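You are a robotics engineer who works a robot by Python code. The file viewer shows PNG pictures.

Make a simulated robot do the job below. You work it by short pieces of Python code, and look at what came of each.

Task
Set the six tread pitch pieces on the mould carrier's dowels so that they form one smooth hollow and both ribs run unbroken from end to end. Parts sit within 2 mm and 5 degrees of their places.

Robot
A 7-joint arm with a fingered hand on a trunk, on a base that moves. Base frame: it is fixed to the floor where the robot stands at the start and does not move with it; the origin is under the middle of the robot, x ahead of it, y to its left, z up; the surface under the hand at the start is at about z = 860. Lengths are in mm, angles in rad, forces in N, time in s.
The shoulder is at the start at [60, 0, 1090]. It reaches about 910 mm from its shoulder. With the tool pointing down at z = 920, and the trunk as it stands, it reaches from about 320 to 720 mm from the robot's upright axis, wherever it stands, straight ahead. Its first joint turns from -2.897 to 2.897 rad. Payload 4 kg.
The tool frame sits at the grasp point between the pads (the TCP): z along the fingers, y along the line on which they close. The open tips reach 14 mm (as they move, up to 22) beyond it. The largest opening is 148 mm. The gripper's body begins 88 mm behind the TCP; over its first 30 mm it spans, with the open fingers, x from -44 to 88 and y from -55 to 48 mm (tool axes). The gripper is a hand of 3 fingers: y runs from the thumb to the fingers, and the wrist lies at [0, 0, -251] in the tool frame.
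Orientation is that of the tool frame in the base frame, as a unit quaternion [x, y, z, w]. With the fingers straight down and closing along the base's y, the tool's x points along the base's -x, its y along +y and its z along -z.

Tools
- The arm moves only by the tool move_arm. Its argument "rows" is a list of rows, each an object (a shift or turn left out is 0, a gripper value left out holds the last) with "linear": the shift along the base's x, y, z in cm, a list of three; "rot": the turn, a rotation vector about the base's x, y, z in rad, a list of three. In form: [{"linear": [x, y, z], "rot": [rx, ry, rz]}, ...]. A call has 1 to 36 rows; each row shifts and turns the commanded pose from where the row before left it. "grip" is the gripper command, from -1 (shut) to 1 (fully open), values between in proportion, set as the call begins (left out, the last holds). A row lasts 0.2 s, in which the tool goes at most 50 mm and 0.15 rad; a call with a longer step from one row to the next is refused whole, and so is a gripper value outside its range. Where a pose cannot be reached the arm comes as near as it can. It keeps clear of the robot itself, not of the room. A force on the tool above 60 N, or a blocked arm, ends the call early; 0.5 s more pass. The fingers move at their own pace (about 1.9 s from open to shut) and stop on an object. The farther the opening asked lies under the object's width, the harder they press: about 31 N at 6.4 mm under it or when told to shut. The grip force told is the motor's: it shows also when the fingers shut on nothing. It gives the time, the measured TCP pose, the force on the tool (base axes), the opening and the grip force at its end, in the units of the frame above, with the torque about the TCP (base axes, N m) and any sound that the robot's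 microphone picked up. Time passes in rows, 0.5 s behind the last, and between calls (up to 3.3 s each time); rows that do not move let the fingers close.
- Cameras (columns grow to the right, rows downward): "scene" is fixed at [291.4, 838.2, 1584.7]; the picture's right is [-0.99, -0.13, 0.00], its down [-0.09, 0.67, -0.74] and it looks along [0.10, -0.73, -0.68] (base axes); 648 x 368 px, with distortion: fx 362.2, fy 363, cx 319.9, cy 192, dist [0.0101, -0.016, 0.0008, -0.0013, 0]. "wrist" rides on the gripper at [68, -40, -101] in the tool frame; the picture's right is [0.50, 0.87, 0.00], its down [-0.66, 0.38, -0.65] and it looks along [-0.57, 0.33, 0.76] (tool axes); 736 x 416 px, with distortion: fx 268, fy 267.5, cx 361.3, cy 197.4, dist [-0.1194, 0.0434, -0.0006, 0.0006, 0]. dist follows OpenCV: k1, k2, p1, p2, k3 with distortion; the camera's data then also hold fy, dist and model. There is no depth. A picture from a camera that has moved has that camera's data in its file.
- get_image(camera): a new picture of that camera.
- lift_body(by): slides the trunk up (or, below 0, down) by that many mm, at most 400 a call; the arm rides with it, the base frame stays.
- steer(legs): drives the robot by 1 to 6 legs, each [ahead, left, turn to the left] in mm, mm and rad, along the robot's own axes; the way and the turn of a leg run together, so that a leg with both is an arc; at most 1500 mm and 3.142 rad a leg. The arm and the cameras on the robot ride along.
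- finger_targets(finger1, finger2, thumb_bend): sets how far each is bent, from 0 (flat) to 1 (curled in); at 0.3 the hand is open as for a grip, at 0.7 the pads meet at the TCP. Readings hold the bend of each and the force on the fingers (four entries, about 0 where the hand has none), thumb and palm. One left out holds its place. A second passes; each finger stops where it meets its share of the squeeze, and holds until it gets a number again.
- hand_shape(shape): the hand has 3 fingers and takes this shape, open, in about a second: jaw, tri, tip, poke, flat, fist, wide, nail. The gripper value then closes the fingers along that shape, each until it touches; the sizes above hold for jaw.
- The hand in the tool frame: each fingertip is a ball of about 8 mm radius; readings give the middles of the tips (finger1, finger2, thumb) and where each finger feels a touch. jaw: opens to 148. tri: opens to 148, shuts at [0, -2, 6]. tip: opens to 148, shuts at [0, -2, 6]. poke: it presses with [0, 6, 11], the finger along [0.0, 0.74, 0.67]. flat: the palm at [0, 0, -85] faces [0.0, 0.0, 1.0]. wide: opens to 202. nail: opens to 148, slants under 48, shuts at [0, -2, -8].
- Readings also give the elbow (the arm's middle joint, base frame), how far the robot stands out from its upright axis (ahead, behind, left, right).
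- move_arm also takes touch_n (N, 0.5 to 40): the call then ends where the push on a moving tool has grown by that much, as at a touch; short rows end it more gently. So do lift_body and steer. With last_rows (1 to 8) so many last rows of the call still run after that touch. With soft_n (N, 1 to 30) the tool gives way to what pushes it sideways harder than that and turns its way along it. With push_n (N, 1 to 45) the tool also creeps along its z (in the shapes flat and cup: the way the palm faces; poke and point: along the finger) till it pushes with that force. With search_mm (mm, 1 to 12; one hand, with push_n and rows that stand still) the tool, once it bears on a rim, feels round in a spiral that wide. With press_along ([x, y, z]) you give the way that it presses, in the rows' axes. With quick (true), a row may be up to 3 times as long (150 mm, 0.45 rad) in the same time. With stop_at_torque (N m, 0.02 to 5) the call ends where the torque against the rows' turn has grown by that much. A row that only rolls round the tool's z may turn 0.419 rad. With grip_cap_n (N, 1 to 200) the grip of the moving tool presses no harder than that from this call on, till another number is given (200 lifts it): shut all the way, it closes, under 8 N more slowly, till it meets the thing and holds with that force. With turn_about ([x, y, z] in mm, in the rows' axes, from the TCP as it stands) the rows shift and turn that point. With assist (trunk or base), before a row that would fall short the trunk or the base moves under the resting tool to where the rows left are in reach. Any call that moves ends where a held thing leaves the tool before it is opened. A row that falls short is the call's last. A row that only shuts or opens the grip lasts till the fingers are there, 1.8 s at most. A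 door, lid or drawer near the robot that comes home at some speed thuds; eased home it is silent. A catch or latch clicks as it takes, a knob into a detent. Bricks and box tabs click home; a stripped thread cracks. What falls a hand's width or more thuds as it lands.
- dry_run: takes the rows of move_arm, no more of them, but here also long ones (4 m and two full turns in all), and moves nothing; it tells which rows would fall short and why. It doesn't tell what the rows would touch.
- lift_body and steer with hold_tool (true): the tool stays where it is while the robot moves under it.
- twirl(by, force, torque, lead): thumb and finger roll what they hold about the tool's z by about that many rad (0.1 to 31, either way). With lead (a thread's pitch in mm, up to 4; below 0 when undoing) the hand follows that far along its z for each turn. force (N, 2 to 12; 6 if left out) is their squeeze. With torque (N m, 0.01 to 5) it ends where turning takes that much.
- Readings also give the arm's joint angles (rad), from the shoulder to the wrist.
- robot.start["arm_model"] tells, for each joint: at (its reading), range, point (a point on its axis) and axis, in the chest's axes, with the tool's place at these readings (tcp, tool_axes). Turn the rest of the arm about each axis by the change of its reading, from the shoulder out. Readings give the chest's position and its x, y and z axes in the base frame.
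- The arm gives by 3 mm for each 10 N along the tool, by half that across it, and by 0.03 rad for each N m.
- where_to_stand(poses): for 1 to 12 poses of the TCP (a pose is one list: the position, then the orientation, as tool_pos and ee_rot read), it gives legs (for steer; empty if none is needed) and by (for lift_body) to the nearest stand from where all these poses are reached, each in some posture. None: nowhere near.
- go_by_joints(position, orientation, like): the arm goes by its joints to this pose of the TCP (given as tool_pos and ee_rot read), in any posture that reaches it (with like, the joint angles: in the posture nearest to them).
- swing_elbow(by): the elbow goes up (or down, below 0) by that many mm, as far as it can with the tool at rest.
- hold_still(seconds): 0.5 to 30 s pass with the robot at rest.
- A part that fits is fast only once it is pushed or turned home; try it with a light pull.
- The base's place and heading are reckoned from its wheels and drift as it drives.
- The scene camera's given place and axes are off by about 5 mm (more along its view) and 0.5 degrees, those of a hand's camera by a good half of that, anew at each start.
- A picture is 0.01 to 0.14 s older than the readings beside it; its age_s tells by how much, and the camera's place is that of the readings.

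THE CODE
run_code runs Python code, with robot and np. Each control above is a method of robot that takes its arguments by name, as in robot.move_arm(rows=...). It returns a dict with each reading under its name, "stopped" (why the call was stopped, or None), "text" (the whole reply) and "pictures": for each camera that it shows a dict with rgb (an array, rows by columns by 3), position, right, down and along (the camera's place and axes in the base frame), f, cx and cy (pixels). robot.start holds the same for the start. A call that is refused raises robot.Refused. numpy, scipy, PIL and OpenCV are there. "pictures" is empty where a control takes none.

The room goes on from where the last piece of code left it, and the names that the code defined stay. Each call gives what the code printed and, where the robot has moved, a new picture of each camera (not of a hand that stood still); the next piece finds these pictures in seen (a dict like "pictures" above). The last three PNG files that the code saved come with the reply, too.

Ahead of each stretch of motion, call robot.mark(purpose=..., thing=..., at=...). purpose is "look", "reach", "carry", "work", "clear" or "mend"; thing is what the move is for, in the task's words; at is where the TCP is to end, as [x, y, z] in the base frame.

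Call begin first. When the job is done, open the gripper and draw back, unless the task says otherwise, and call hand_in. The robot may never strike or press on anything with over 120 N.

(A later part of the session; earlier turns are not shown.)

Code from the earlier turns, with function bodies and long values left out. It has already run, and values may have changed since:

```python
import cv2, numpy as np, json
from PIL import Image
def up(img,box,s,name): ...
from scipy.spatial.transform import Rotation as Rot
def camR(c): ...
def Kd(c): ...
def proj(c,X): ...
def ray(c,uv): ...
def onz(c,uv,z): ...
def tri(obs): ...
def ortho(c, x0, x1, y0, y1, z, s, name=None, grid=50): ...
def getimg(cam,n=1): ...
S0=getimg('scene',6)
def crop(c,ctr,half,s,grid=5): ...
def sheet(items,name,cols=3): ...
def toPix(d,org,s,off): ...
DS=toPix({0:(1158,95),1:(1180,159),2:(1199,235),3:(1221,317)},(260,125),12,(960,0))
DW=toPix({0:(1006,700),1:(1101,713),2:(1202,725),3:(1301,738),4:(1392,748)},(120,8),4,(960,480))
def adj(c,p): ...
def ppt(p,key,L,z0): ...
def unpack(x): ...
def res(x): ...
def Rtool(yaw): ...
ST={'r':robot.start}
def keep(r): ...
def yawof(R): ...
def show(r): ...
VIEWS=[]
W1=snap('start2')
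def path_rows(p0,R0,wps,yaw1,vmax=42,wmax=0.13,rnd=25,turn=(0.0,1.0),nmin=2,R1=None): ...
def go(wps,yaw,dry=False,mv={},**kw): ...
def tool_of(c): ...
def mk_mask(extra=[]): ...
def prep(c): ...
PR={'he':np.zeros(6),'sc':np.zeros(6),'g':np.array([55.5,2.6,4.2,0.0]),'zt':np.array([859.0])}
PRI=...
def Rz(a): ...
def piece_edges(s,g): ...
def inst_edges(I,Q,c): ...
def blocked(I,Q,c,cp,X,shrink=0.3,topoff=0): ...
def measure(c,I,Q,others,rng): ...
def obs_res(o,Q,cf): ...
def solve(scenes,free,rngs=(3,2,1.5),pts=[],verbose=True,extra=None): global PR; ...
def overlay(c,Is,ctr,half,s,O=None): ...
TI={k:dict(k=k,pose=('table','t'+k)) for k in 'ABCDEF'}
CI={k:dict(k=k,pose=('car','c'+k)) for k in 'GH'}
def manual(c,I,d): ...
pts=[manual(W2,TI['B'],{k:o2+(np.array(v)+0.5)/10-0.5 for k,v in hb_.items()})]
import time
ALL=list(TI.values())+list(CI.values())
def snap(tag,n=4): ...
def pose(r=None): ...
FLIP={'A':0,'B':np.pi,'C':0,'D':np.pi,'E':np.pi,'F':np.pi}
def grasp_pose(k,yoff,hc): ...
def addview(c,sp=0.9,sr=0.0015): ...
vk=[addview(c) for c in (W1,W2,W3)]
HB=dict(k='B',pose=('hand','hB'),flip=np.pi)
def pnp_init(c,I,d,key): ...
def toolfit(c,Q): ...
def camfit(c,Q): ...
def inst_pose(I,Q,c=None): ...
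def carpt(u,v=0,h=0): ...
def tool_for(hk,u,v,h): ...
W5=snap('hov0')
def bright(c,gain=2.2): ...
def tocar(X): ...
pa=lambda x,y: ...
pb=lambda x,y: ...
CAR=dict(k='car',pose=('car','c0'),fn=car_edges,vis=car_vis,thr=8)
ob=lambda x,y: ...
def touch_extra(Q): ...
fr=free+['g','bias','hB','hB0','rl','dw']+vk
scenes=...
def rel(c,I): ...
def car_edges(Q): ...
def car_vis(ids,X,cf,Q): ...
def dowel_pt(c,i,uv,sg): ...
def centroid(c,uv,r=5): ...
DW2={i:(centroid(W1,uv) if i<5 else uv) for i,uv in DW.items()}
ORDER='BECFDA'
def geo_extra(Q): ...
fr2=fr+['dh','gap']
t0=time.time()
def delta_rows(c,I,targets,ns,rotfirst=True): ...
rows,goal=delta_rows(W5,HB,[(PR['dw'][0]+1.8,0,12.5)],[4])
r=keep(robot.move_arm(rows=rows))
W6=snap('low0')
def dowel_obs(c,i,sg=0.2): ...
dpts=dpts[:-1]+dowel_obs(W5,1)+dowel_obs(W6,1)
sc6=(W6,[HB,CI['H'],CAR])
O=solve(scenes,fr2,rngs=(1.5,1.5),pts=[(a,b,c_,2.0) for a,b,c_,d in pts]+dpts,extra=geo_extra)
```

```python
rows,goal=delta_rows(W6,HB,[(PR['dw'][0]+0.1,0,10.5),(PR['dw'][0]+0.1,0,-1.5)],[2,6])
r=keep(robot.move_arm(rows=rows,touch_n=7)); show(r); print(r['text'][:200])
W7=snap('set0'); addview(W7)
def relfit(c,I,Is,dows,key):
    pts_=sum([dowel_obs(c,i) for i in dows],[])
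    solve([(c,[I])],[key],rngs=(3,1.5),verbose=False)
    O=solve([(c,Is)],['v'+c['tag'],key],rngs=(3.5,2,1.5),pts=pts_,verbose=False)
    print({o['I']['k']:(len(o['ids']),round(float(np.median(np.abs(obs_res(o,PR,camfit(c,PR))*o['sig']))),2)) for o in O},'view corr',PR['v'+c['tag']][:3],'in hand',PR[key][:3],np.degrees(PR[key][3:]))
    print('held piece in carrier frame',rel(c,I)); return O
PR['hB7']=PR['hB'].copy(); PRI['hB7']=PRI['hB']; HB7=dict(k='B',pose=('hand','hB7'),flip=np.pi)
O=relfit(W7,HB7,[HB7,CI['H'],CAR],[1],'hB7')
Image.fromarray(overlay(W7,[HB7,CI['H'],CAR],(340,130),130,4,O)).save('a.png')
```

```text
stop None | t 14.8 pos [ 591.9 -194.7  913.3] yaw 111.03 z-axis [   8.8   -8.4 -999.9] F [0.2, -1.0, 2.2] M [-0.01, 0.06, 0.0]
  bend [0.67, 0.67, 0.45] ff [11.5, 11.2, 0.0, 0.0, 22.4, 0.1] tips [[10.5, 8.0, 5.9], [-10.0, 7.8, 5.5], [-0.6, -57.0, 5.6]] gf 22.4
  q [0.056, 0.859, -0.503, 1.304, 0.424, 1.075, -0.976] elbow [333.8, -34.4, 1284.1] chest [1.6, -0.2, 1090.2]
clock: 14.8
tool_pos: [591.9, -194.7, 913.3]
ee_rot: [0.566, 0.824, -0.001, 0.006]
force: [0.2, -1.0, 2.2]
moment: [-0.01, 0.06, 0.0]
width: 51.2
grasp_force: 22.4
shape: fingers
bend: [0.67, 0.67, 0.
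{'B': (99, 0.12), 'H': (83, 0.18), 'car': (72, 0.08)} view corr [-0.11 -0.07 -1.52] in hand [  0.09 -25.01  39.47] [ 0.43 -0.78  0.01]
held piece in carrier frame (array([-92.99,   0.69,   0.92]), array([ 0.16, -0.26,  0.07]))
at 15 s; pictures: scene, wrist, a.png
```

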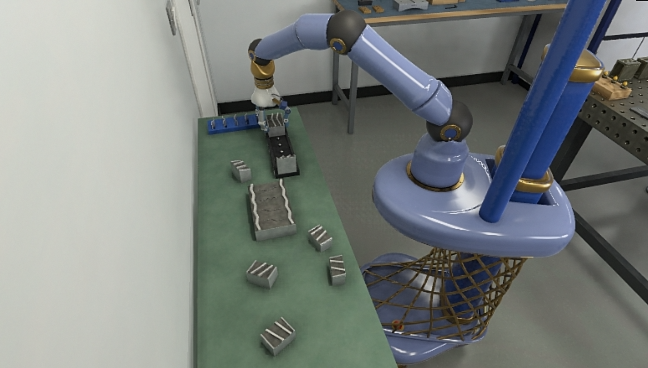

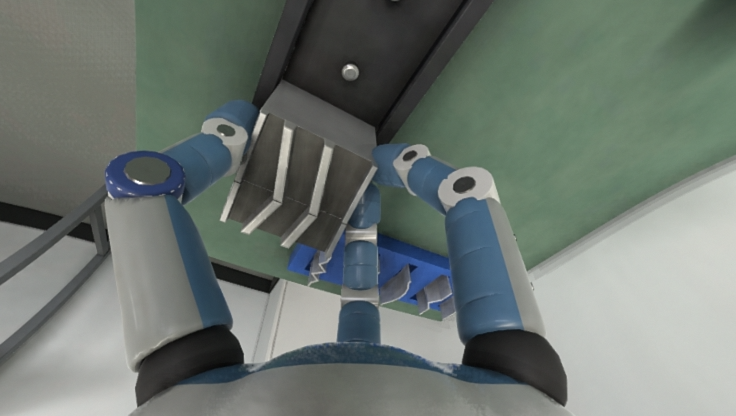

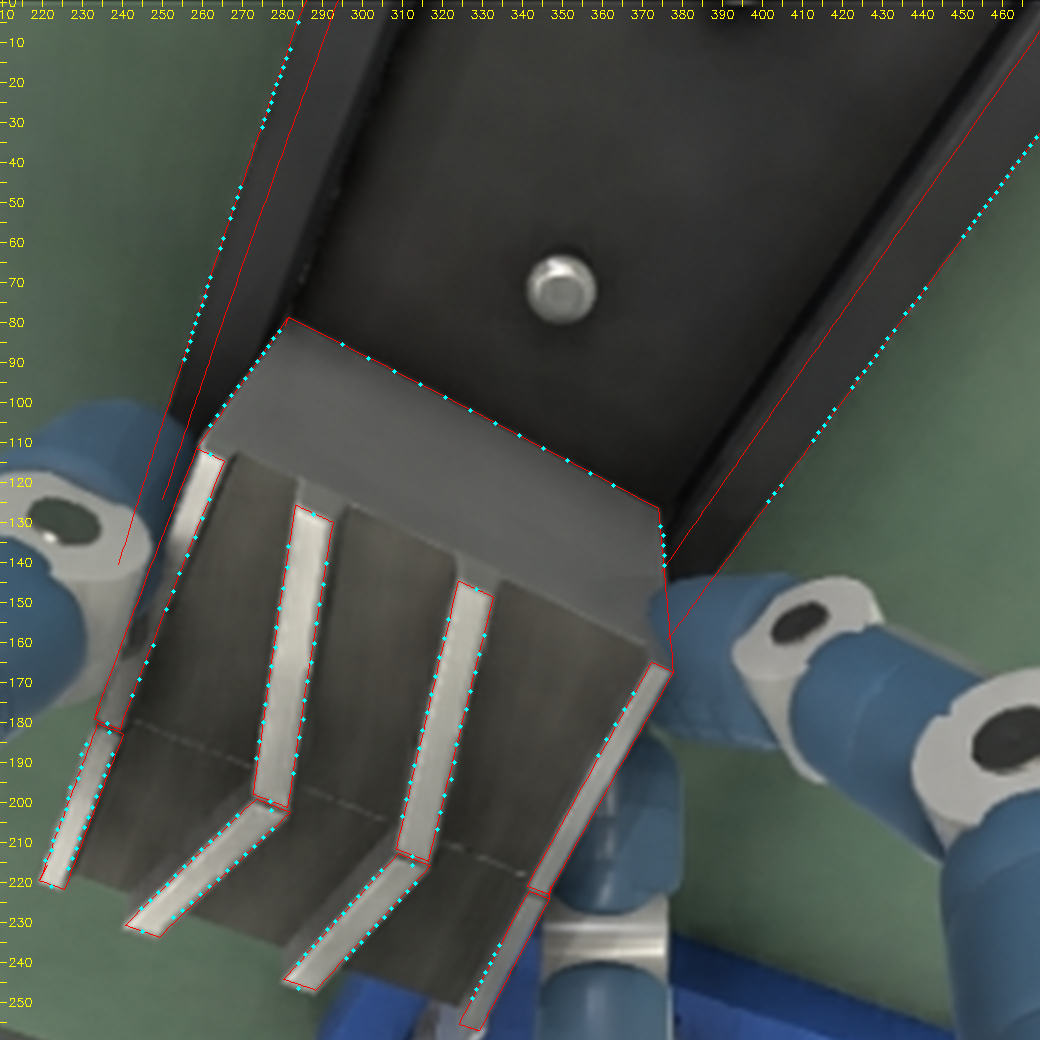

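```python
p0,_=pose()
robot.mark(purpose='clear',thing='first tread pitch piece',at=[float(p0[0]),float(p0[1]),975.0])
r=keep(robot.finger_targets(finger1=0.545,finger2=0.545,thumb_bend=0.37)); show(r)
W8=snap('rel0'); addview(W8)
PR['cB']=np.array([PR['dw'][0],0,np.pi]); PRI['cB']=(PR['cB'].copy(),np.array([1,1,0.03])); CI['B']=dict(k='B',pose=('car','cB'))
O=solve([(W8,[CI['B'],CI['H'],CAR])],['vrel0','cB'],rngs=(3.5,2,1.5),pts=dowel_obs(W8,1))
Image.fromarray(overlay(W8,[CI['B'],CI['H'],CAR],(340,130),130,4,O)).save('a.png')
```

```text
stop None | t 16.0 pos [ 592.7 -194.6  912.4] yaw 111.03 z-axis [   8.2   -5.7 -999.9] F [0.9, 0.5, -0.6] M [-0.01, -0.02, -0.01]
  bend [0.54, 0.54, 0.39] ff [0.0, 0.0, 0.1, 0.0, 0.0, 0.0] tips [[31.8, 19.2, 6.2], [-31.4, 19.3, 6.4], [0.0, -70.4, 5.3]] gf 0.1
  q [0.058, 0.86, -0.501, 1.306, 0.424, 1.07, -0.976] elbow [331.5, -34.2, 1287.5] chest [1.7, -0.3, 1090.1]
rms px {('rel0', 'B'): (117, 0.24), ('rel0', 'H'): (83, 0.16), ('rel0', 'car'): (80, 0.09)}
vrel0 [ 0.2486 -1.4569 -0.3378 -0.0002  0.0013 -0.0005] +- [0.047 0.091 0.097 0.001 0.001 0.001]
cB [-93.4037   0.5715   3.1484] +- [0.129 0.045 0.003]
at 16 s; pictures: scene, wrist, a.png
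```

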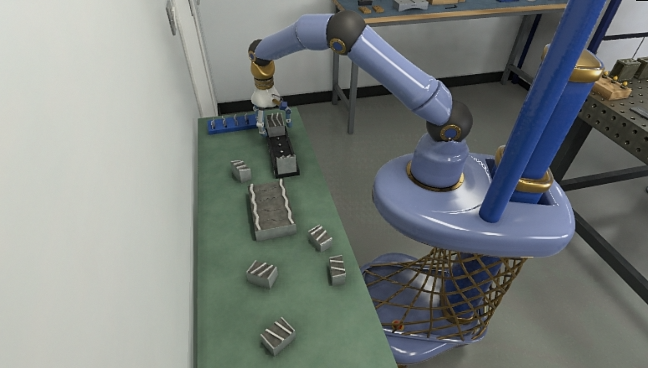

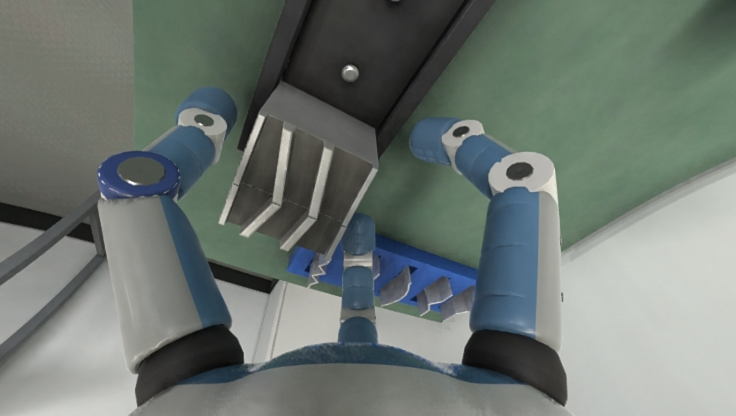

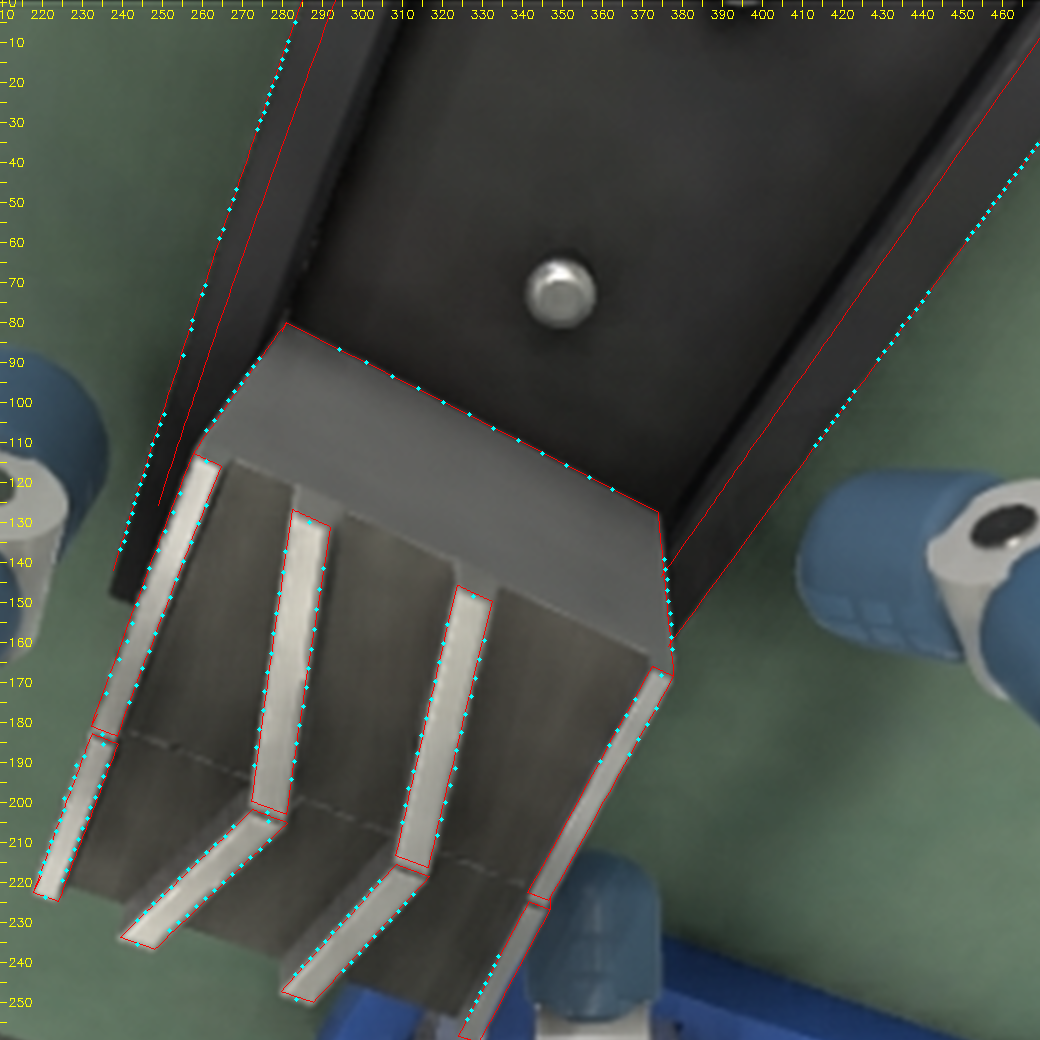

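```python
scenes.append((W8,[CI['B'],CI['H'],CAR])); fr2+=['vrel0','cB']; dpts+=dowel_obs(W8,1)
O=solve(scenes,fr2,rngs=(1.5,),pts=[(a,b,c_,2.0) for a,b,c_,d in pts]+dpts,extra=geo_extra,verbose=False)
for k in ['he','zt','car','sB','sH','cB','dw','dh','rl','gap','g','tE']: print(k,PR[k])
def pose(r=None):
    if r is None and VIEWS and ST.get('c') and ST['c'][0] is ST['r']: return toolfit(VIEWS[-1],PR)
    r=r or ST['r']; return np.array(r['tool_pos'],float),Rot.from_quat(r['ee_rot']).as_matrix()
p0,_=pose(); p,yaw=grasp_pose('E',26.0,24.5); print(p0,p,np.degrees(yaw))
wps=[np.r_[p0[:2],985],np.r_[p[:2],975],p]
go(wps,yaw,dry=True,turn=(0.09,0.85),rnd=40,vmax=45,wmax=0.14)
```

```text
he [ 2.05  1.25 -1.18 -0.01  0.    0.  ]
zt [856.94]
car [ 536.55 -118.59    1.94  873.03]
sB [ 30.03  40.1   50.47 -14.93  -7.23   3.2   10.06]
sH [18.72 59.18 51.9  -4.17 -9.76 15.11  7.4 ]
cB [-93.37   0.38   3.15]
dw [-93.21 -56.7  -17.69  21.31  57.74  90.63]
dh [5.21]
rl [38.08  5.86]
gap [0.39]
g [55.56  2.72  4.01  2.01]
tE [478.38 370.07   1.35]
[ 592.38 -196.51  911.18] [453.03 375.86 887.44] 257.1344426123782
26 every row is in reach
fingertips at the last pose, as now bent (base frame): [[427.0, 350.0, 882.0], [442.0, 413.0, 883.0], [521.0, 362.0, 883.0]]
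at 16 s; pictures: scene, wrist
```

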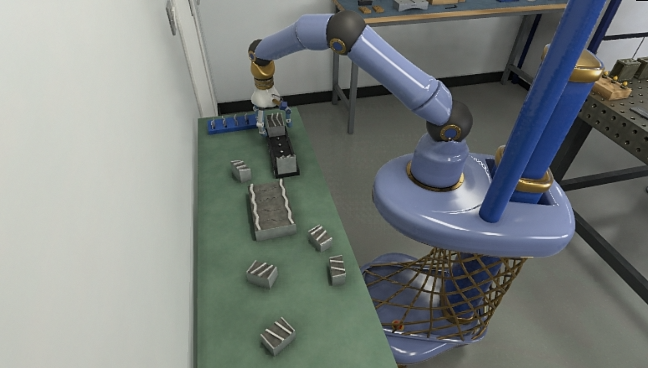

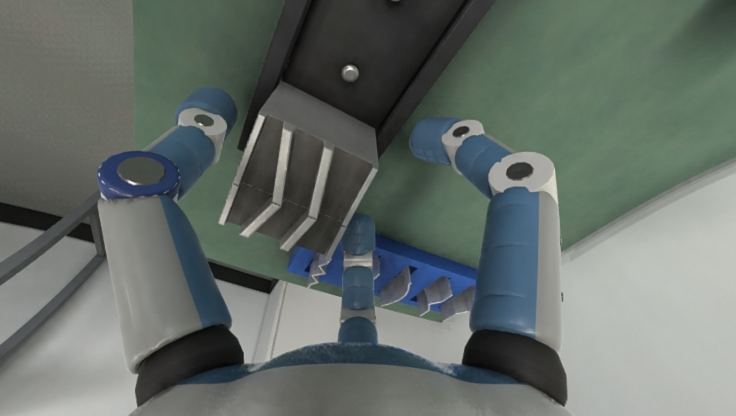

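```python
def path_rows(p0,R0,wps,yaw1,vmax=45,wmax=0.14,rnd=35,turn=(0.0,1.0),nmin=2,R1=None,rin=3.0,rout=5.5):
    pts=[np.array(p0,float)]+[np.array(w,float) for w in wps]
    dense=[pts[0]]
    for i in range(1,len(pts)-1):
        a,b,c=pts[i-1],pts[i],pts[i+1]
        d=min(rnd,0.5*np.linalg.norm(b-a),0.5*np.linalg.norm(c-b))
        s=b+(a-b)/np.linalg.norm(a-b)*d; e=b+(c-b)/np.linalg.norm(c-b)*d
        for t in np.linspace(0,1,12): dense.append((1-t)**2*s+2*t*(1-t)*b+t*t*e)
    dense.append(pts[-1]); dense=np.array(dense)
    cum=np.r_[0,np.cumsum(np.linalg.norm(np.diff(dense,axis=0),axis=1))]+np.arange(len(dense))*1e-9
    y0=yawof(R0); ref=np.radians(150)
    y0=(y0-ref+np.pi)%(2*np.pi)+ref-np.pi; y1=(yaw1-ref+np.pi)%(2*np.pi)+ref-np.pi
    tilt0=Rot.from_matrix(R0@Rtool(y0).T).as_rotvec()
    tilt1=np.zeros(3) if R1 is None else Rot.from_matrix(R1@Rtool(y1).T).as_rotvec()
    for n in range(nmin,37):
        v=np.minimum(1,np.minimum(np.arange(1,n+1)/rin,(np.arange(n,0,-1)/rout)**1.2)); s=np.r_[0,np.cumsum(v)]/v.sum()
        Pn=np.stack([np.interp(s*cum[-1],cum,dense[:,k]) for k in range(3)],1)
        ss=np.clip((s*cum[-1]-turn[0])/(cum[-1]-turn[1]-turn[0]),0,1)   # turn: mm kept free of turning at start and end
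        Rn=[Rot.from_rotvec(tilt0+(tilt1-tilt0)*a).as_matrix()@Rtool(y0+(y1-y0)*a) for a in ss]
        rv=np.array([Rot.from_matrix(Rn[i+1]@Rn[i].T).as_rotvec() for i in range(n)])
        dp=np.diff(Pn,axis=0)
        if np.linalg.norm(dp,axis=1).max()<=vmax and np.linalg.norm(rv,axis=1).max()<=wmax: break
    return [{'linear':[float(a) for a in dp[i]/10],'rot':[float(a) for a in rv[i]]} for i in range(n)]
def preview(wps,yaw,**kw):
    p,R=pose(); rows=path_rows(p,R,wps,yaw,**kw); y=np.degrees(yawof(R))%360
    out=[]
    for w in rows: p=p+np.array(w['linear'])*10; y+=np.degrees(w['rot'][2]); out.append([int(round(a)) for a in (*p,y)])
    print(out); d=robot.dry_run(rows=rows); print(d['text']); return 'every row is in reach' in d['text']
def tablefit(c,k,others=()):
    key=addview(c,2.5,0.003)
    O=solve([(c,[TI[k]]+[TI[j] for j in others])],[key],rngs=(7,4,2),verbose=False)
    tp,tR=toolfit(c,PR); p,R=inst_pose(TI[k],PR,c)
    print('piece in tool frame',tR.T@(p-tp),'yaw diff',(np.degrees(PR['t'+k][2]+FLIP[k]-yawof(tR))+180)%360-180,'corr',PR[key][:3]); return O
if preview(wps,yaw,turn=(55,70)):
    robot.mark(purpose='reach',thing='second tread pitch piece',at=[float(a) for a in p])
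    r=go(wps,yaw,turn=(55,70))
    WE=snap('atE'); O=tablefit(WE,'E')
    Image.fromarray(overlay(WE,[TI['E']],(310,140),130,4,O)).save('a.png')
```

```text
[[592, -197, 922, 111], [592, -197, 943, 111], [591, -190, 974, 113], [584, -161, 984, 121], [576, -130, 984, 129], [569, -99, 983, 137], [561, -67, 983, 145], [553, -36, 982, 153], [546, -5, 982, 160], [538, 26, 981, 168], [530, 58, 981, 176], [523, 89, 980, 184], [515, 120, 979, 192], [508, 152, 979, 200], [500, 183, 978, 208], [492, 214, 978, 215], [485, 245, 977, 223], [477, 277, 977, 231], [470, 308, 976, 239], [462, 339, 976, 247], [455, 368, 966, 255], [453, 376, 939, 257], [453, 376, 917, 257], [453, 376, 901, 257], [453, 376, 892, 257], [453, 376, 887, 257]]
every row is in reach
fingertips at the last pose, as now bent (base frame): [[427.0, 351.0, 883.0], [442.0, 413.0, 883.0], [521.0, 362.0, 883.0]]
stop None | t 21.6 pos [454.3 378.  889. ] yaw 256.93 z-axis [    0.     0. -1000.] F [0.2, 0.4, 0.6] M [0.02, 0.03, -0.02]
  bend [0.54, 0.54, 0.39] ff [0.0, 0.1, 0.0, 0.0, 0.0, 0.0] tips [[33.4, 19.4, 5.9], [-31.4, 19.3, 6.4], [0.0, -70.4, 5.3]] gf 0.1
  q [-0.7, 0.785, 0.099, 1.422, -0.084, 0.937, -2.094] elbow [259.9, 172.4, 1298.9] chest [1.7, -0.1, 1089.8]
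piece in tool frame [  3.63 -26.82  32.54] yaw diff -0.0076596515291385 corr [0.56 2.52 0.32]
at 22 s; pictures: scene, wrist, a.png
```

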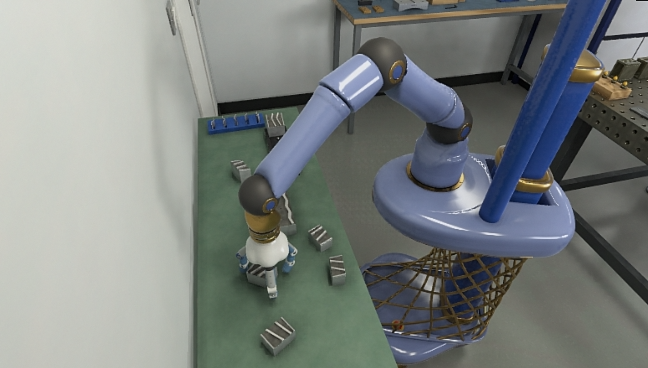

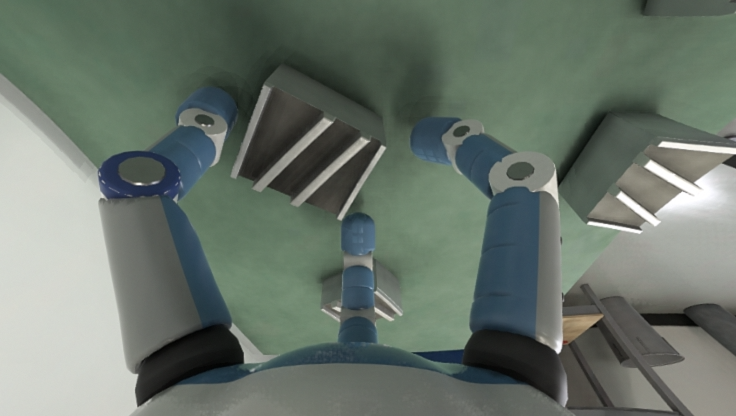

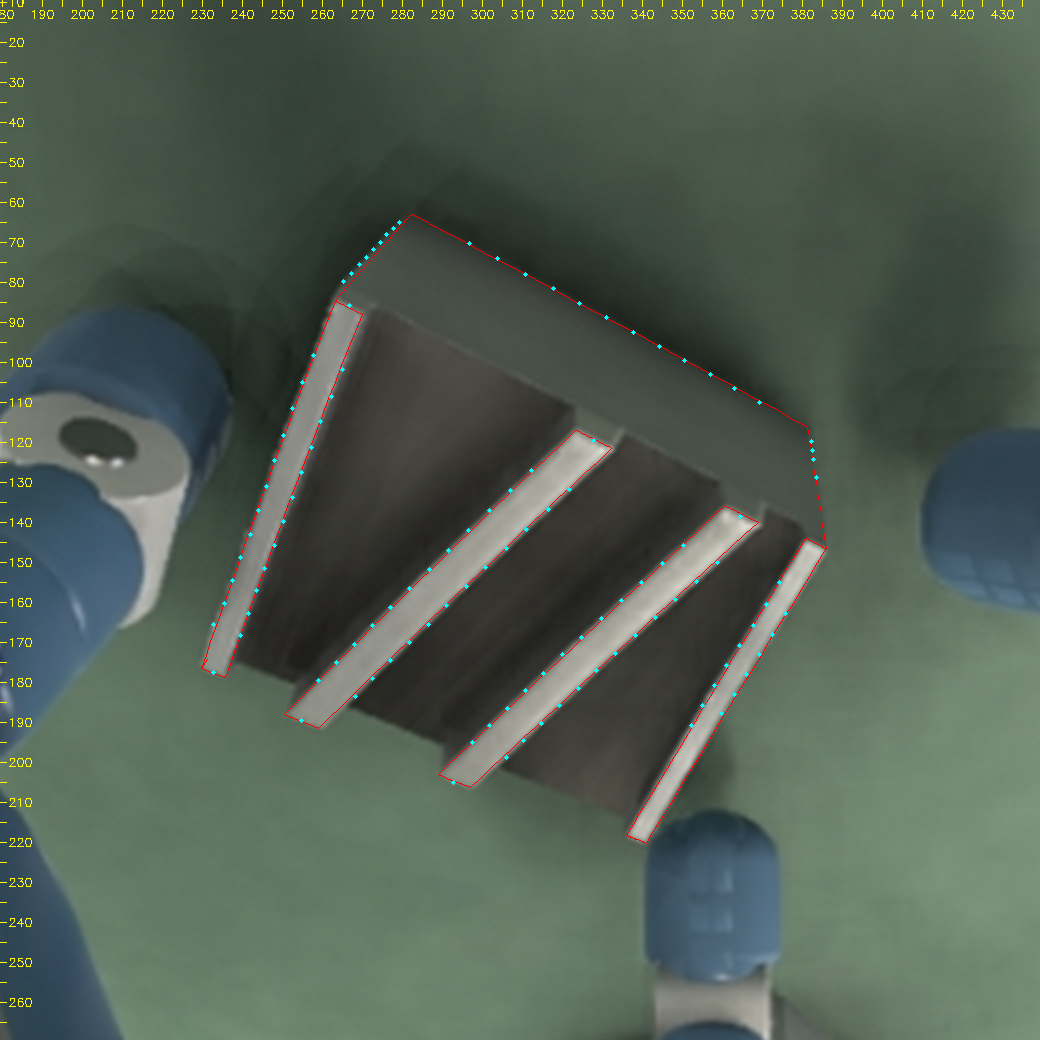

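```python
tp,tR=toolfit(WE,PR); pe,_=inst_pose(TI['E'],PR,WE); e=tR.T@(pe-tp)
d=tR@np.array([e[0],e[1]+29.5,e[2]-31.5]); print(d)
r=keep(robot.move_arm(rows=[{'linear':[float(a) for a in d/20]}]*2)); show(r)
WE2=snap('atE2'); O=tablefit(WE2,'E')
tp,tR=toolfit(WE2,PR); e=tR.T@(pe-tp)
if abs(e[0])<1.8 and abs(e[1]+29.5)<1.8:
    r=keep(robot.finger_targets(finger1=0.68,finger2=0.68,thumb_bend=0.45)); show(r); print(r.get('touch'))
    WE3=snap('gripE')
```

```text
[-3.43 -2.94 -1.03]
stop None | t 22.3 pos [450.7 374.5 887.5] yaw 256.93 z-axis [    0.     0. -1000.] F [-0.4, 0.1, -0.2] M [0.0, 0.0, 0.0]
  bend [0.54, 0.54, 0.39] ff [0.0, 0.1, 0.1, 0.0, 0.0, 0.1] tips [[33.4, 19.4, 5.9], [-31.4, 19.3, 6.4], [0.0, -70.4, 5.3]] gf 0.0
  q [-0.698, 0.775, 0.099, 1.45, -0.086, 0.92, -2.093] elbow [257.5, 170.0, 1304.0] chest [1.7, -0.1, 1089.8]
piece in tool frame [ -0.39 -29.56  30.78] yaw diff -0.010477319054416512 corr [-0.77  1.7   0.77]
stop None | t 23.6 pos [450.8 374.7 887.6] yaw 256.93 z-axis [   -1.2     1.6 -1000. ] F [0.4, -1.2, 0.1] M [-0.01, -0.06, 0.01]
  bend [0.64, 0.63, 0.45] ff [4.6, 5.5, 0.1, 0.0, 10.6, 0.1] tips [[14.4, 10.8, 8.8], [-13.7, 12.2, 9.0], [-0.4, -55.7, 6.7]] gf 10.6
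  q [-0.698, 0.777, 0.101, 1.449, -0.084, 0.922, -2.093] elbow [257.5, 170.0, 1304.0] chest [1.8, -0.1, 1089.8]
[[13.2, 6.0, 7.9], [-14.9, 6.0, 9.1], [0.1, -49.9, 6.9]]
at 24 s; pictures: scene, wrist
```

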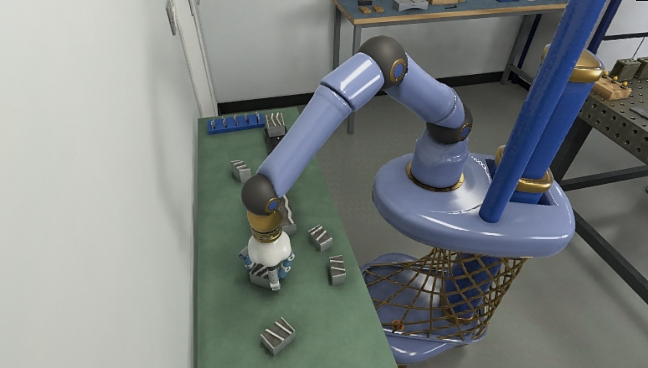

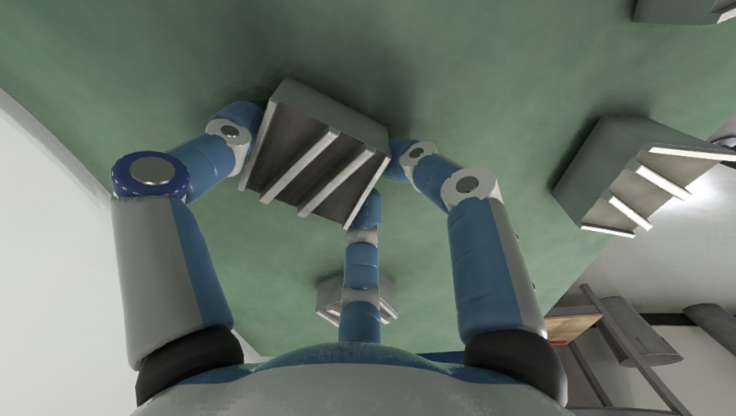

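```python
def handinit(c,k,key,y,z,x=0):
    PR[key]=np.array([x,y,z,0,0,0.]); PRI[key]=(PR[key].copy(),np.array([3,3,3,.06,.06,.06]))
    I=dict(k=k,pose=('hand',key),flip=FLIP[k])
    O=solve([(c,[I])],[key],rngs=(7,5,3,1.5),verbose=False)
    print('in hand',PR[key][:3],np.degrees(PR[key][3:]),[(len(o['ids']),round(float(np.median(np.abs(obs_res(o,PR,camfit(c,PR))*o['sig']))),2)) for o in O]); return I,O
HE0,O=handinit(WE3,'E','hE0',-22.5,31)
Image.fromarray(overlay(WE3,[HE0],(320,150),120,4,O)).save('a.png')
```

```text
in hand [  0.15 -22.2   30.71] [ 0.15 -0.02  0.81] [(96, 0.15)]
at 24 s; pictures: a.png
```

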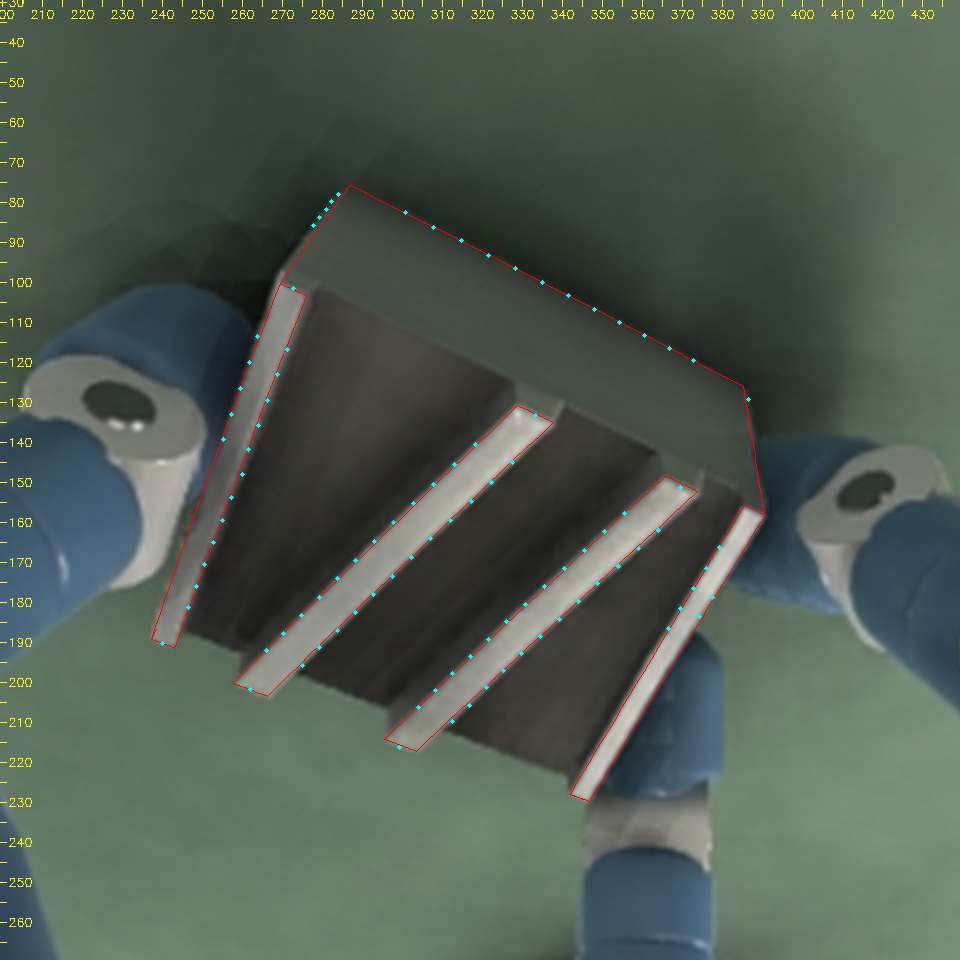

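```python
SI={k:i for i,k in enumerate(ORDER)}
def carry(k,hk,thing,du=7,h=15,ztr=985,via=None):
    p0,_=pose(); u=PR['dw'][SI[k]]
    ph,Rh=tool_for(hk,u+du,0,h)
    mid=tool_for(hk,u+du+(22 if via is None else via),0,0)[0]; mid[2]=ztr
    wps=[np.r_[p0[:2],ztr],mid,ph]; kw=dict(R1=Rh,turn=(35,70),rnd=40)
    if not preview(wps,yawof(Rh),**kw): return None
    robot.mark(purpose='carry',thing=thing,at=[float(a) for a in tool_for(hk,u,0,0)[0]])
    return go(wps,yawof(Rh),**kw)
r=carry('E','hE0','second tread pitch piece')
W9=snap('hov1'); addview(W9,1.2,0.002)
PR['hE']=PR['hE0'].copy(); PRI['hE']=PRI['hE0']; HE=dict(k='E',pose=('hand','hE'),flip=np.pi)
O=relfit(W9,HE,[HE,CI['B'],CI['H'],CAR],[2],'hE'); print(PR['dw'])
Image.fromarray(overlay(W9,[HE,CI['B'],CI['H'],CAR],(330,140),140,4,O)).save('a.png')
```

```text
[[450, 375, 897, 257], [450, 375, 917, 257], [450, 375, 947, 251], [453, 366, 974, 243], [459, 339, 985, 235], [465, 310, 985, 227], [472, 281, 985, 220], [478, 252, 985, 212], [485, 223, 985, 204], [492, 194, 985, 196], [498, 165, 985, 189], [505, 136, 985, 181], [511, 107, 985, 173], [518, 78, 985, 165], [525, 49, 985, 158], [531, 20, 985, 150], [538, -9, 985, 142], [545, -38, 985, 134], [551, -67, 985, 127], [558, -96, 985, 119], [564, -124, 981, 111], [570, -142, 963, 110], [572, -150, 944, 110], [574, -154, 931, 110], [575, -156, 922, 110], [575, -158, 919, 110]]
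every row is in reach
fingertips at the last pose, as now bent (base frame): [[579.0, -141.0, 912.0], [590.0, -167.0, 911.0], [521.0, -177.0, 913.0]]
stop None | t 29.2 pos [ 574.1 -157.6  918.3] yaw 110.11 z-axis [  -4.1   -9.3 -999.9] F [-0.2, 0.6, -3.1] M [0.02, -0.06, 0.01]
  bend [0.63, 0.63, 0.48] ff [4.9, 6.0, 0.0, 0.0, 11.0, 0.0] tips [[14.9, 11.4, 9.2], [-15.3, 11.7, 8.9], [0.5, -55.0, 8.4]] gf 10.8
  q [-0.045, 0.78, -0.529, 1.445, 0.417, 1.03, -0.923] elbow [324.0, -6.8, 1306.1] chest [1.9, -0.3, 1090.0]
{'E': (101, 0.15), 'B': (78, 0.21), 'H': (77, 0.23), 'car': (74, 0.11)} view corr [ 0.82 -1.26 -0.47] in hand [  0.15 -22.17  31.8 ] [0.82 0.46 0.39]
held piece in carrier frame (array([-50.7 ,   1.1 ,  13.48]), array([ 1.09,  0.76, -0.42]))
[-93.21 -56.7  -17.69  21.31  57.74  90.63]
at 29 s; pictures: scene, wrist, a.png
```

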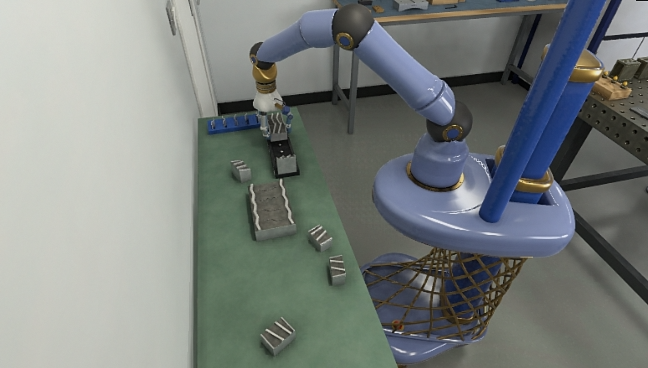

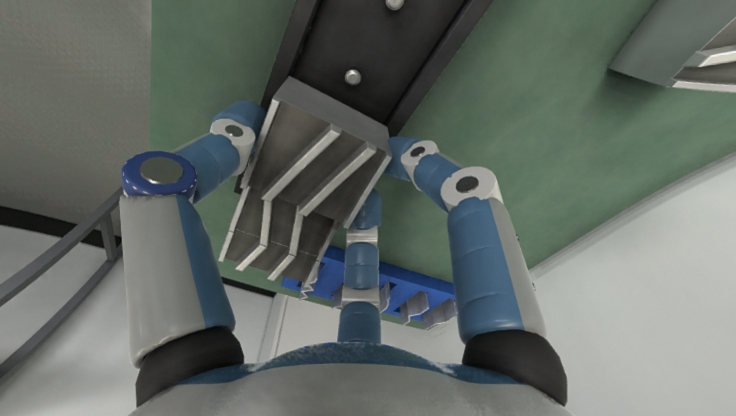

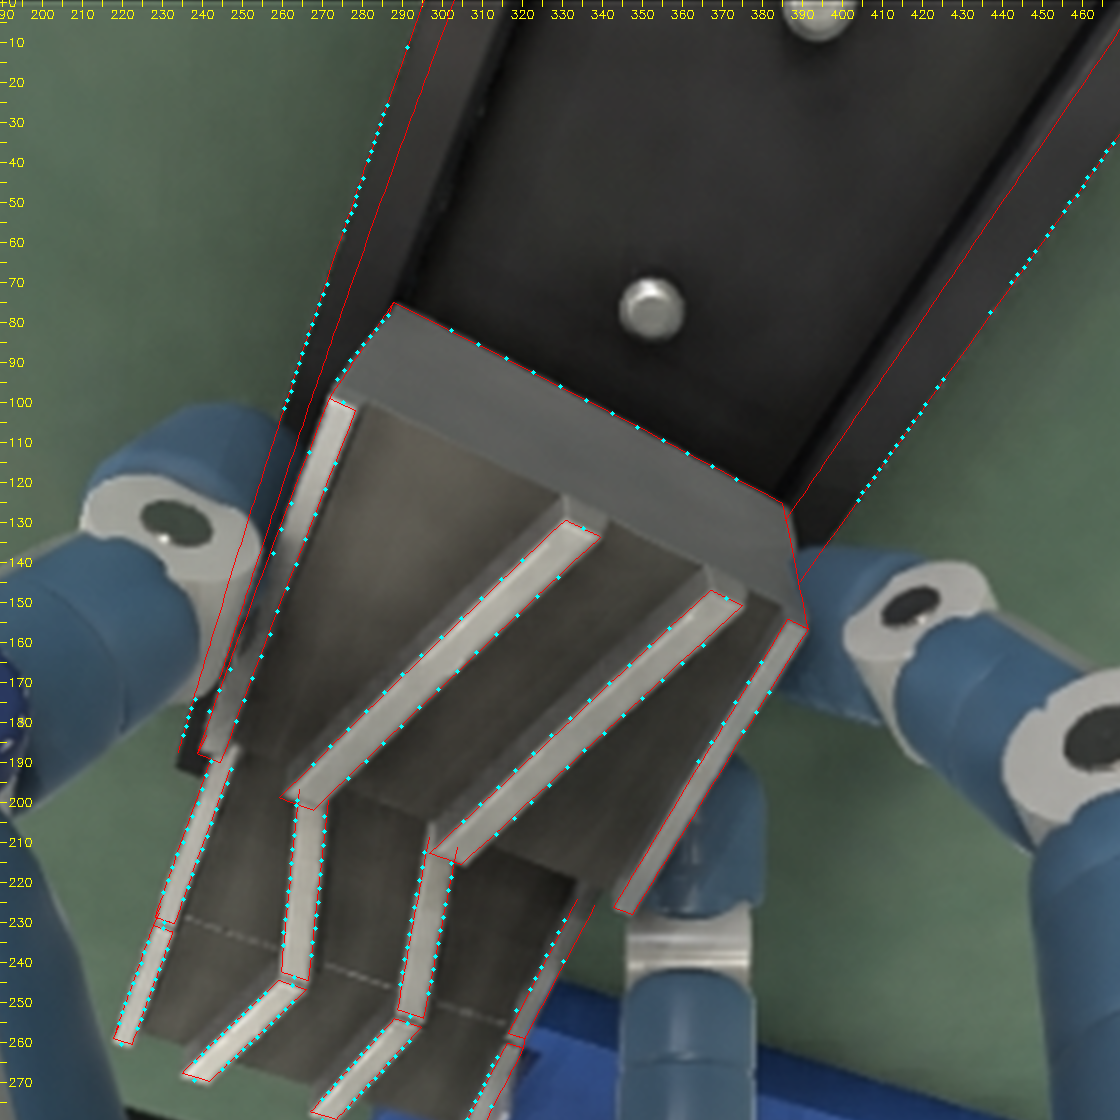

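```python
for k in ['vatE','vatE2']: PRI[k]=(np.zeros(6),np.array([1.]*3+[0.0015]*3))
scenes+=[(WE,[TI['E'],TI['F'],TI['D']]),(WE2,[TI['E'],TI['F'],TI['D']]),(W9,[HE,CI['B'],CI['H'],CAR,TI['A']])]
fr2+=['vatE','vatE2','vhov1','hE']; dpts+=dowel_obs(W9,2)
def BA(rngs=(2.5,1.5),keys=()):
    O=solve(scenes,fr2,rngs=rngs,pts=[(a,b,c_,3.0) for a,b,c_,d in pts]+dpts,extra=geo_extra,verbose=False)
    for k in ['he','zt','car','dw','gap','g']+list(keys): print(k,np.array2string(PR[k],precision=3))
    return O
O=BA(keys=['sE','sF','sD','sC','sA','tE','tF','tD','tC','tA','cB','vatE','vatE2','vhov1'])
print(rel(W9,HE))
sheet([overlay(WE2,[TI['D']],(640,175),90,4,O),overlay(W9,[TI['A']],(670,60),90,4,O),overlay(WE2,[TI['F']],(358,300),60,6,O),overlay(W9,[HE],(320,150),90,4,O)],'a.png',2)
```

```text
he [ 1.402  1.866 -1.156 -0.002 -0.     0.002]
zt [857.071]
car [ 536.808 -118.961    1.936  873.338]
dw [-93.618 -57.034 -17.691  21.523  57.975  90.949]
gap [0.369]
g [55.269  2.583  3.976  2.185]
sE [ 42.481  31.396  39.994  -0.331 -15.31   16.833   2.959]
sF [ 42.38   32.295  29.52  -17.256  -9.772   1.944  13.6  ]
sD [ 29.845  38.728  31.756  -5.257 -17.675  16.99    1.629]
sC [ 35.37   30.629  28.415 -16.867 -13.383   0.283   9.583]
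sA [ 35.377  35.721  50.415 -17.651  -5.956   4.552  14.122]
tE [478.744 369.53    1.34 ]
tF [412.058 508.211  -0.694]
tD [307.685 336.847   0.249]
tC [359.898 244.184   0.74 ]
tA [631.624  15.118   0.793]
cB [-93.64    0.318   3.15 ]
vatE [ 0.873  1.245 -0.004  0.002  0.    -0.   ]
vatE2 [-0.443  0.514  0.327  0.    -0.    -0.001]
vhov1 [ 0.75  -1.062 -0.158  0.001  0.001 -0.001]
(array([-50.67,   1.06,  13.82]), array([ 1.13,  0.53, -0.63]))
at 29 s; pictures: a.png
```

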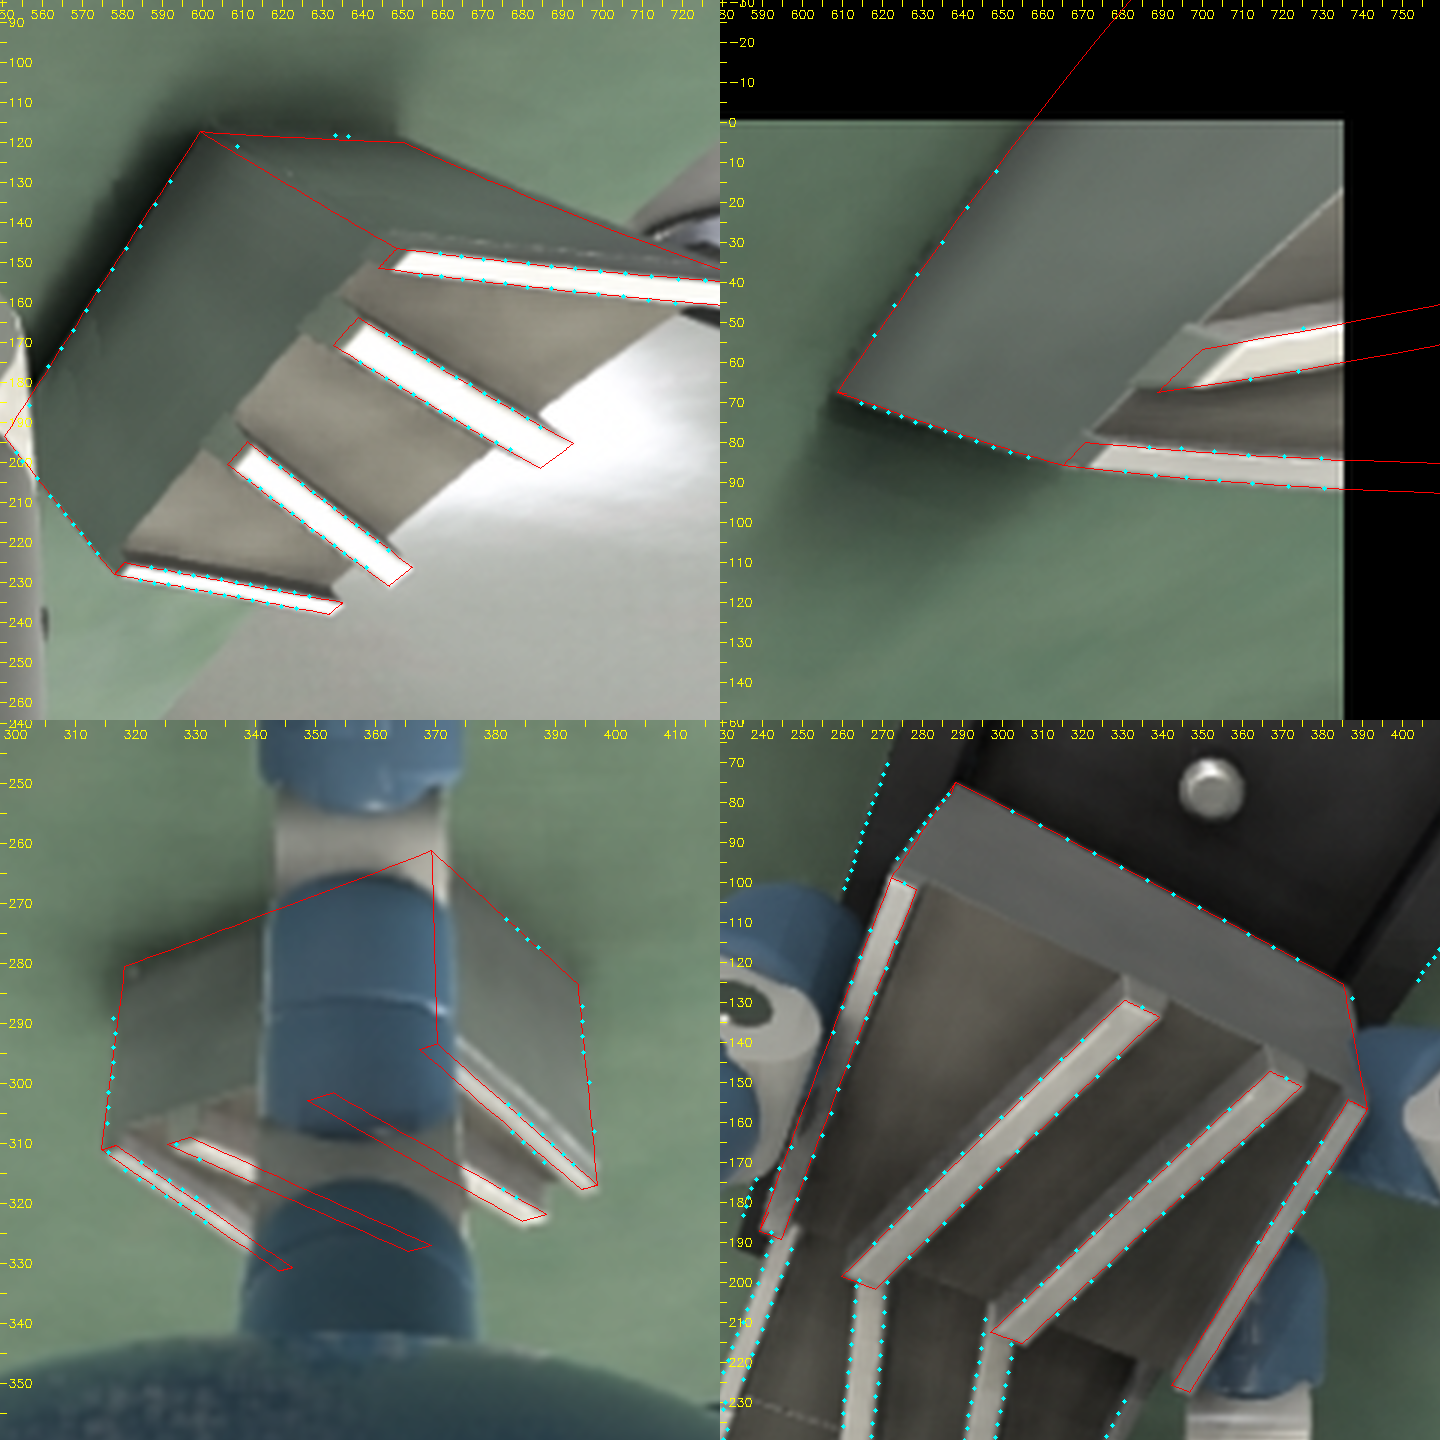

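```python
def piece_edges(s,g):
    w,ha,hb,r1a,r1b,r2a,r2b=s; L,rw,bw,dh,ins=g; E=[]; ve=L/2-ins-rw/2
    for va,vb,hw,dz in((-ve,-ve,rw/2,0),(r1a,r1b,bw/2,dh),(r2a,r2b,bw/2,dh),(ve,ve,rw/2,0)):
        q=[(-w/2,va-hw,ha+dz),(w/2,vb-hw,hb+dz),(w/2,vb+hw,hb+dz),(-w/2,va+hw,ha+dz)]
        for i in range(4): E.append((q[i],q[(i+1)%4]))
    b=[(-w/2,-L/2),(w/2,-L/2),(w/2,L/2),(-w/2,L/2)]; hh=[ha,hb,hb,ha]
    for i in range(4): E.append(((*b[i],0),(*b[(i+1)%4],0)))
    for i in range(4): E.append(((*b[i],0),(*b[i],hh[i]-3)))
    return np.array(E,float)
PR['g']=np.r_[56.0,PR['g'][1:4],0.4]; PRI['g']=(np.array([56,2.6,4.0,2.0,0.4]),np.array([0.1,1,1,1,0.5]))
PR['sA'][1]=38.3
O=BA(rngs=(3,2,1.5),keys=['sH','sB','sE','sC','sF','sD','sA','sG','tE','tF','tD','tC','tA','cB','vatE','vatE2','vhov1','rl','dh'])
print(rel(W9,HE))
print({(o['c'].get('tag','S'),o['I']['k']):round(float(np.median(np.abs(obs_res(o,PR,camfit(o['c'],PR))*o['sig']))),2) for o in O})
```

```text
he [ 1.526  1.691 -1.236 -0.003  0.002  0.001]
zt [857.733]
car [ 536.1   -118.206    1.937  873.538]
dw [-93.273 -56.944 -17.828  21.22   57.463  90.333]
gap [0.813]
g [55.93   2.328  3.825  2.056  0.775]
sH [17.591 60.049 52.16  -4.113 -9.774 14.913  7.255]
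sB [ 29.295  40.821  51.183 -14.772  -7.067   3.199  10.001]
sE [ 41.728  31.581  40.268  -0.277 -15.072  16.72    2.972]
sC [ 34.845  31.106  29.033 -16.865 -13.281   0.237   9.567]
sF [ 41.652  31.893  28.898 -16.987 -10.014   1.733  13.522]
sD [ 29.241  38.945  32.42   -5.078 -17.034  16.927   2.122]
sA [ 34.863  38.313  49.357 -16.859  -5.937   5.574  13.618]
sG [ 17.692  52.037  59.355  -6.041 -16.233  14.06    3.808]
tE [478.283 367.738   1.34 ]
tF [411.574 505.988  -0.694]
tD [308.125 335.134   0.243]
tC [360.029 243.048   0.731]
tA [630.703  15.245   0.774]
cB [-93.338   0.317   3.147]
vatE [ 0.446  0.546 -0.137  0.     0.001 -0.   ]
vatE2 [-0.84  -0.151  0.187 -0.001  0.    -0.   ]
vhov1 [ 0.532 -1.008 -0.079  0.     0.001  0.   ]
rl [37.832  6.353]
dh [5.699]
(array([-50.56,   0.54,  14.33]), array([ 0.23,  0.61, -0.29]))
{('S', 'A'): 0.17, ('S', 'B'): 0.14, ('S', 'C'): 0.13, ('S', 'D'): 0.14, ('S', 'E'): 0.09, ('S', 'F'): 0.18, ('S', 'G'): 0.15, ('S', 'H'): 0.1, ('S', 'car'): 0.05, ('start2', 'A'): 0.15, ('start2', 'B'): 0.12, ('start2', 'C'): 0.17, ('start2', 'D'): 0.08, ('start2', 'G'): 0.07, ('start2', 'H'): 0.15, ('start2', 'car'): 0.15, ('hoverB', 'B'): 0.19, ('hoverB', 'C'): 0.14, ('hoverB', 'D'): 0.16, ('hoverB', 'E'): 0.13, ('atB', 'B'): 0.19, ('atB', 'C'): 0.19, ('atB', 'D'): 0.22, ('atB', 'E'): 0.19, ('hov0', 'B'): 0.11, ('hov0', 'H'): 0.34, ('hov0', 'car'): 0.15, ('low0', 'B'): 0.11, ('low0', 'H'): 0.2, ('low0', 'car'): 0.09, ('rel0', 'B'): 0.11, ('rel0', 'H'): 0.11, ('rel0', 'car'): 0.09, ('atE', 'E'): 0.18, ('atE', 'F'): 0.11, ('atE', 'D'): 0.15, ('atE2', 'E'): 0.15, ('atE2', 'F'): 0.19, ('atE2', 'D'): 0.16, ('hov1', 'E'): 0.1, ('hov1', 'B'): 0.14, ('hov1', 'H'): 0.16, ('hov1', 'car'): 0.08, ('hov1', 'A'): 0.09}
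at 29 s; pictures: none, as the robot has not moved
```

```python
def lower(c,I,du=0.15,h1=12.5,n1=3,dv=0.0):
    u=PR['dw'][SI[I['k']]]+du
    rows,goal=delta_rows(c,I,[(u,dv,h1),(u,dv,-1.8)],[n1,6])
    r=keep(robot.move_arm(rows=rows,touch_n=7)); show(r); return r
r=lower(W9,HE)
W10=snap('set1'); addview(W10,1.2,0.002)
PR['hE2']=PR['hE'].copy(); PRI['hE2']=PRI['hE0']; HE2=dict(k='E',pose=('hand','hE2'),flip=np.pi)
O=relfit(W10,HE2,[HE2,CI['B'],CI['H'],CAR],[2],'hE2'); print(PR['dw'])
Image.fromarray(crop(W10,(320,170),150,4)[0]).save('a.png')
```

```text
stop None | t 31.2 pos [ 576.4 -163.5  904.2] yaw 110.62 z-axis [  -2.    11.1 -999.9] F [0.8, 0.7, 0.4] M [-0.02, 0.02, 0.01]
  bend [0.63, 0.63, 0.48] ff [5.1, 6.2, 0.0, 0.0, 10.5, 0.1] tips [[14.9, 11.4, 9.2], [-15.3, 11.7, 8.9], [0.5, -55.0, 8.4]] gf 11.3
  q [-0.007, 0.815, -0.504, 1.421, 0.435, 1.023, -0.953] elbow [328.4, -15.8, 1297.7] chest [1.8, -0.2, 1090.0]
{'E': (104, 0.11), 'B': (90, 0.12), 'H': (69, 0.09), 'car': (78, 0.06)} view corr [-0.39  1.39 -0.45] in hand [  0.45 -21.82  30.55] [0.36 0.52 0.44]
held piece in carrier frame (array([-57.  ,  -0.03,  -0.01]), array([ 0.37, -0.17,  0.08]))
[-93.27 -56.94 -17.83  21.22  57.46  90.33]
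at 31 s; pictures: scene, wrist, a.png
```

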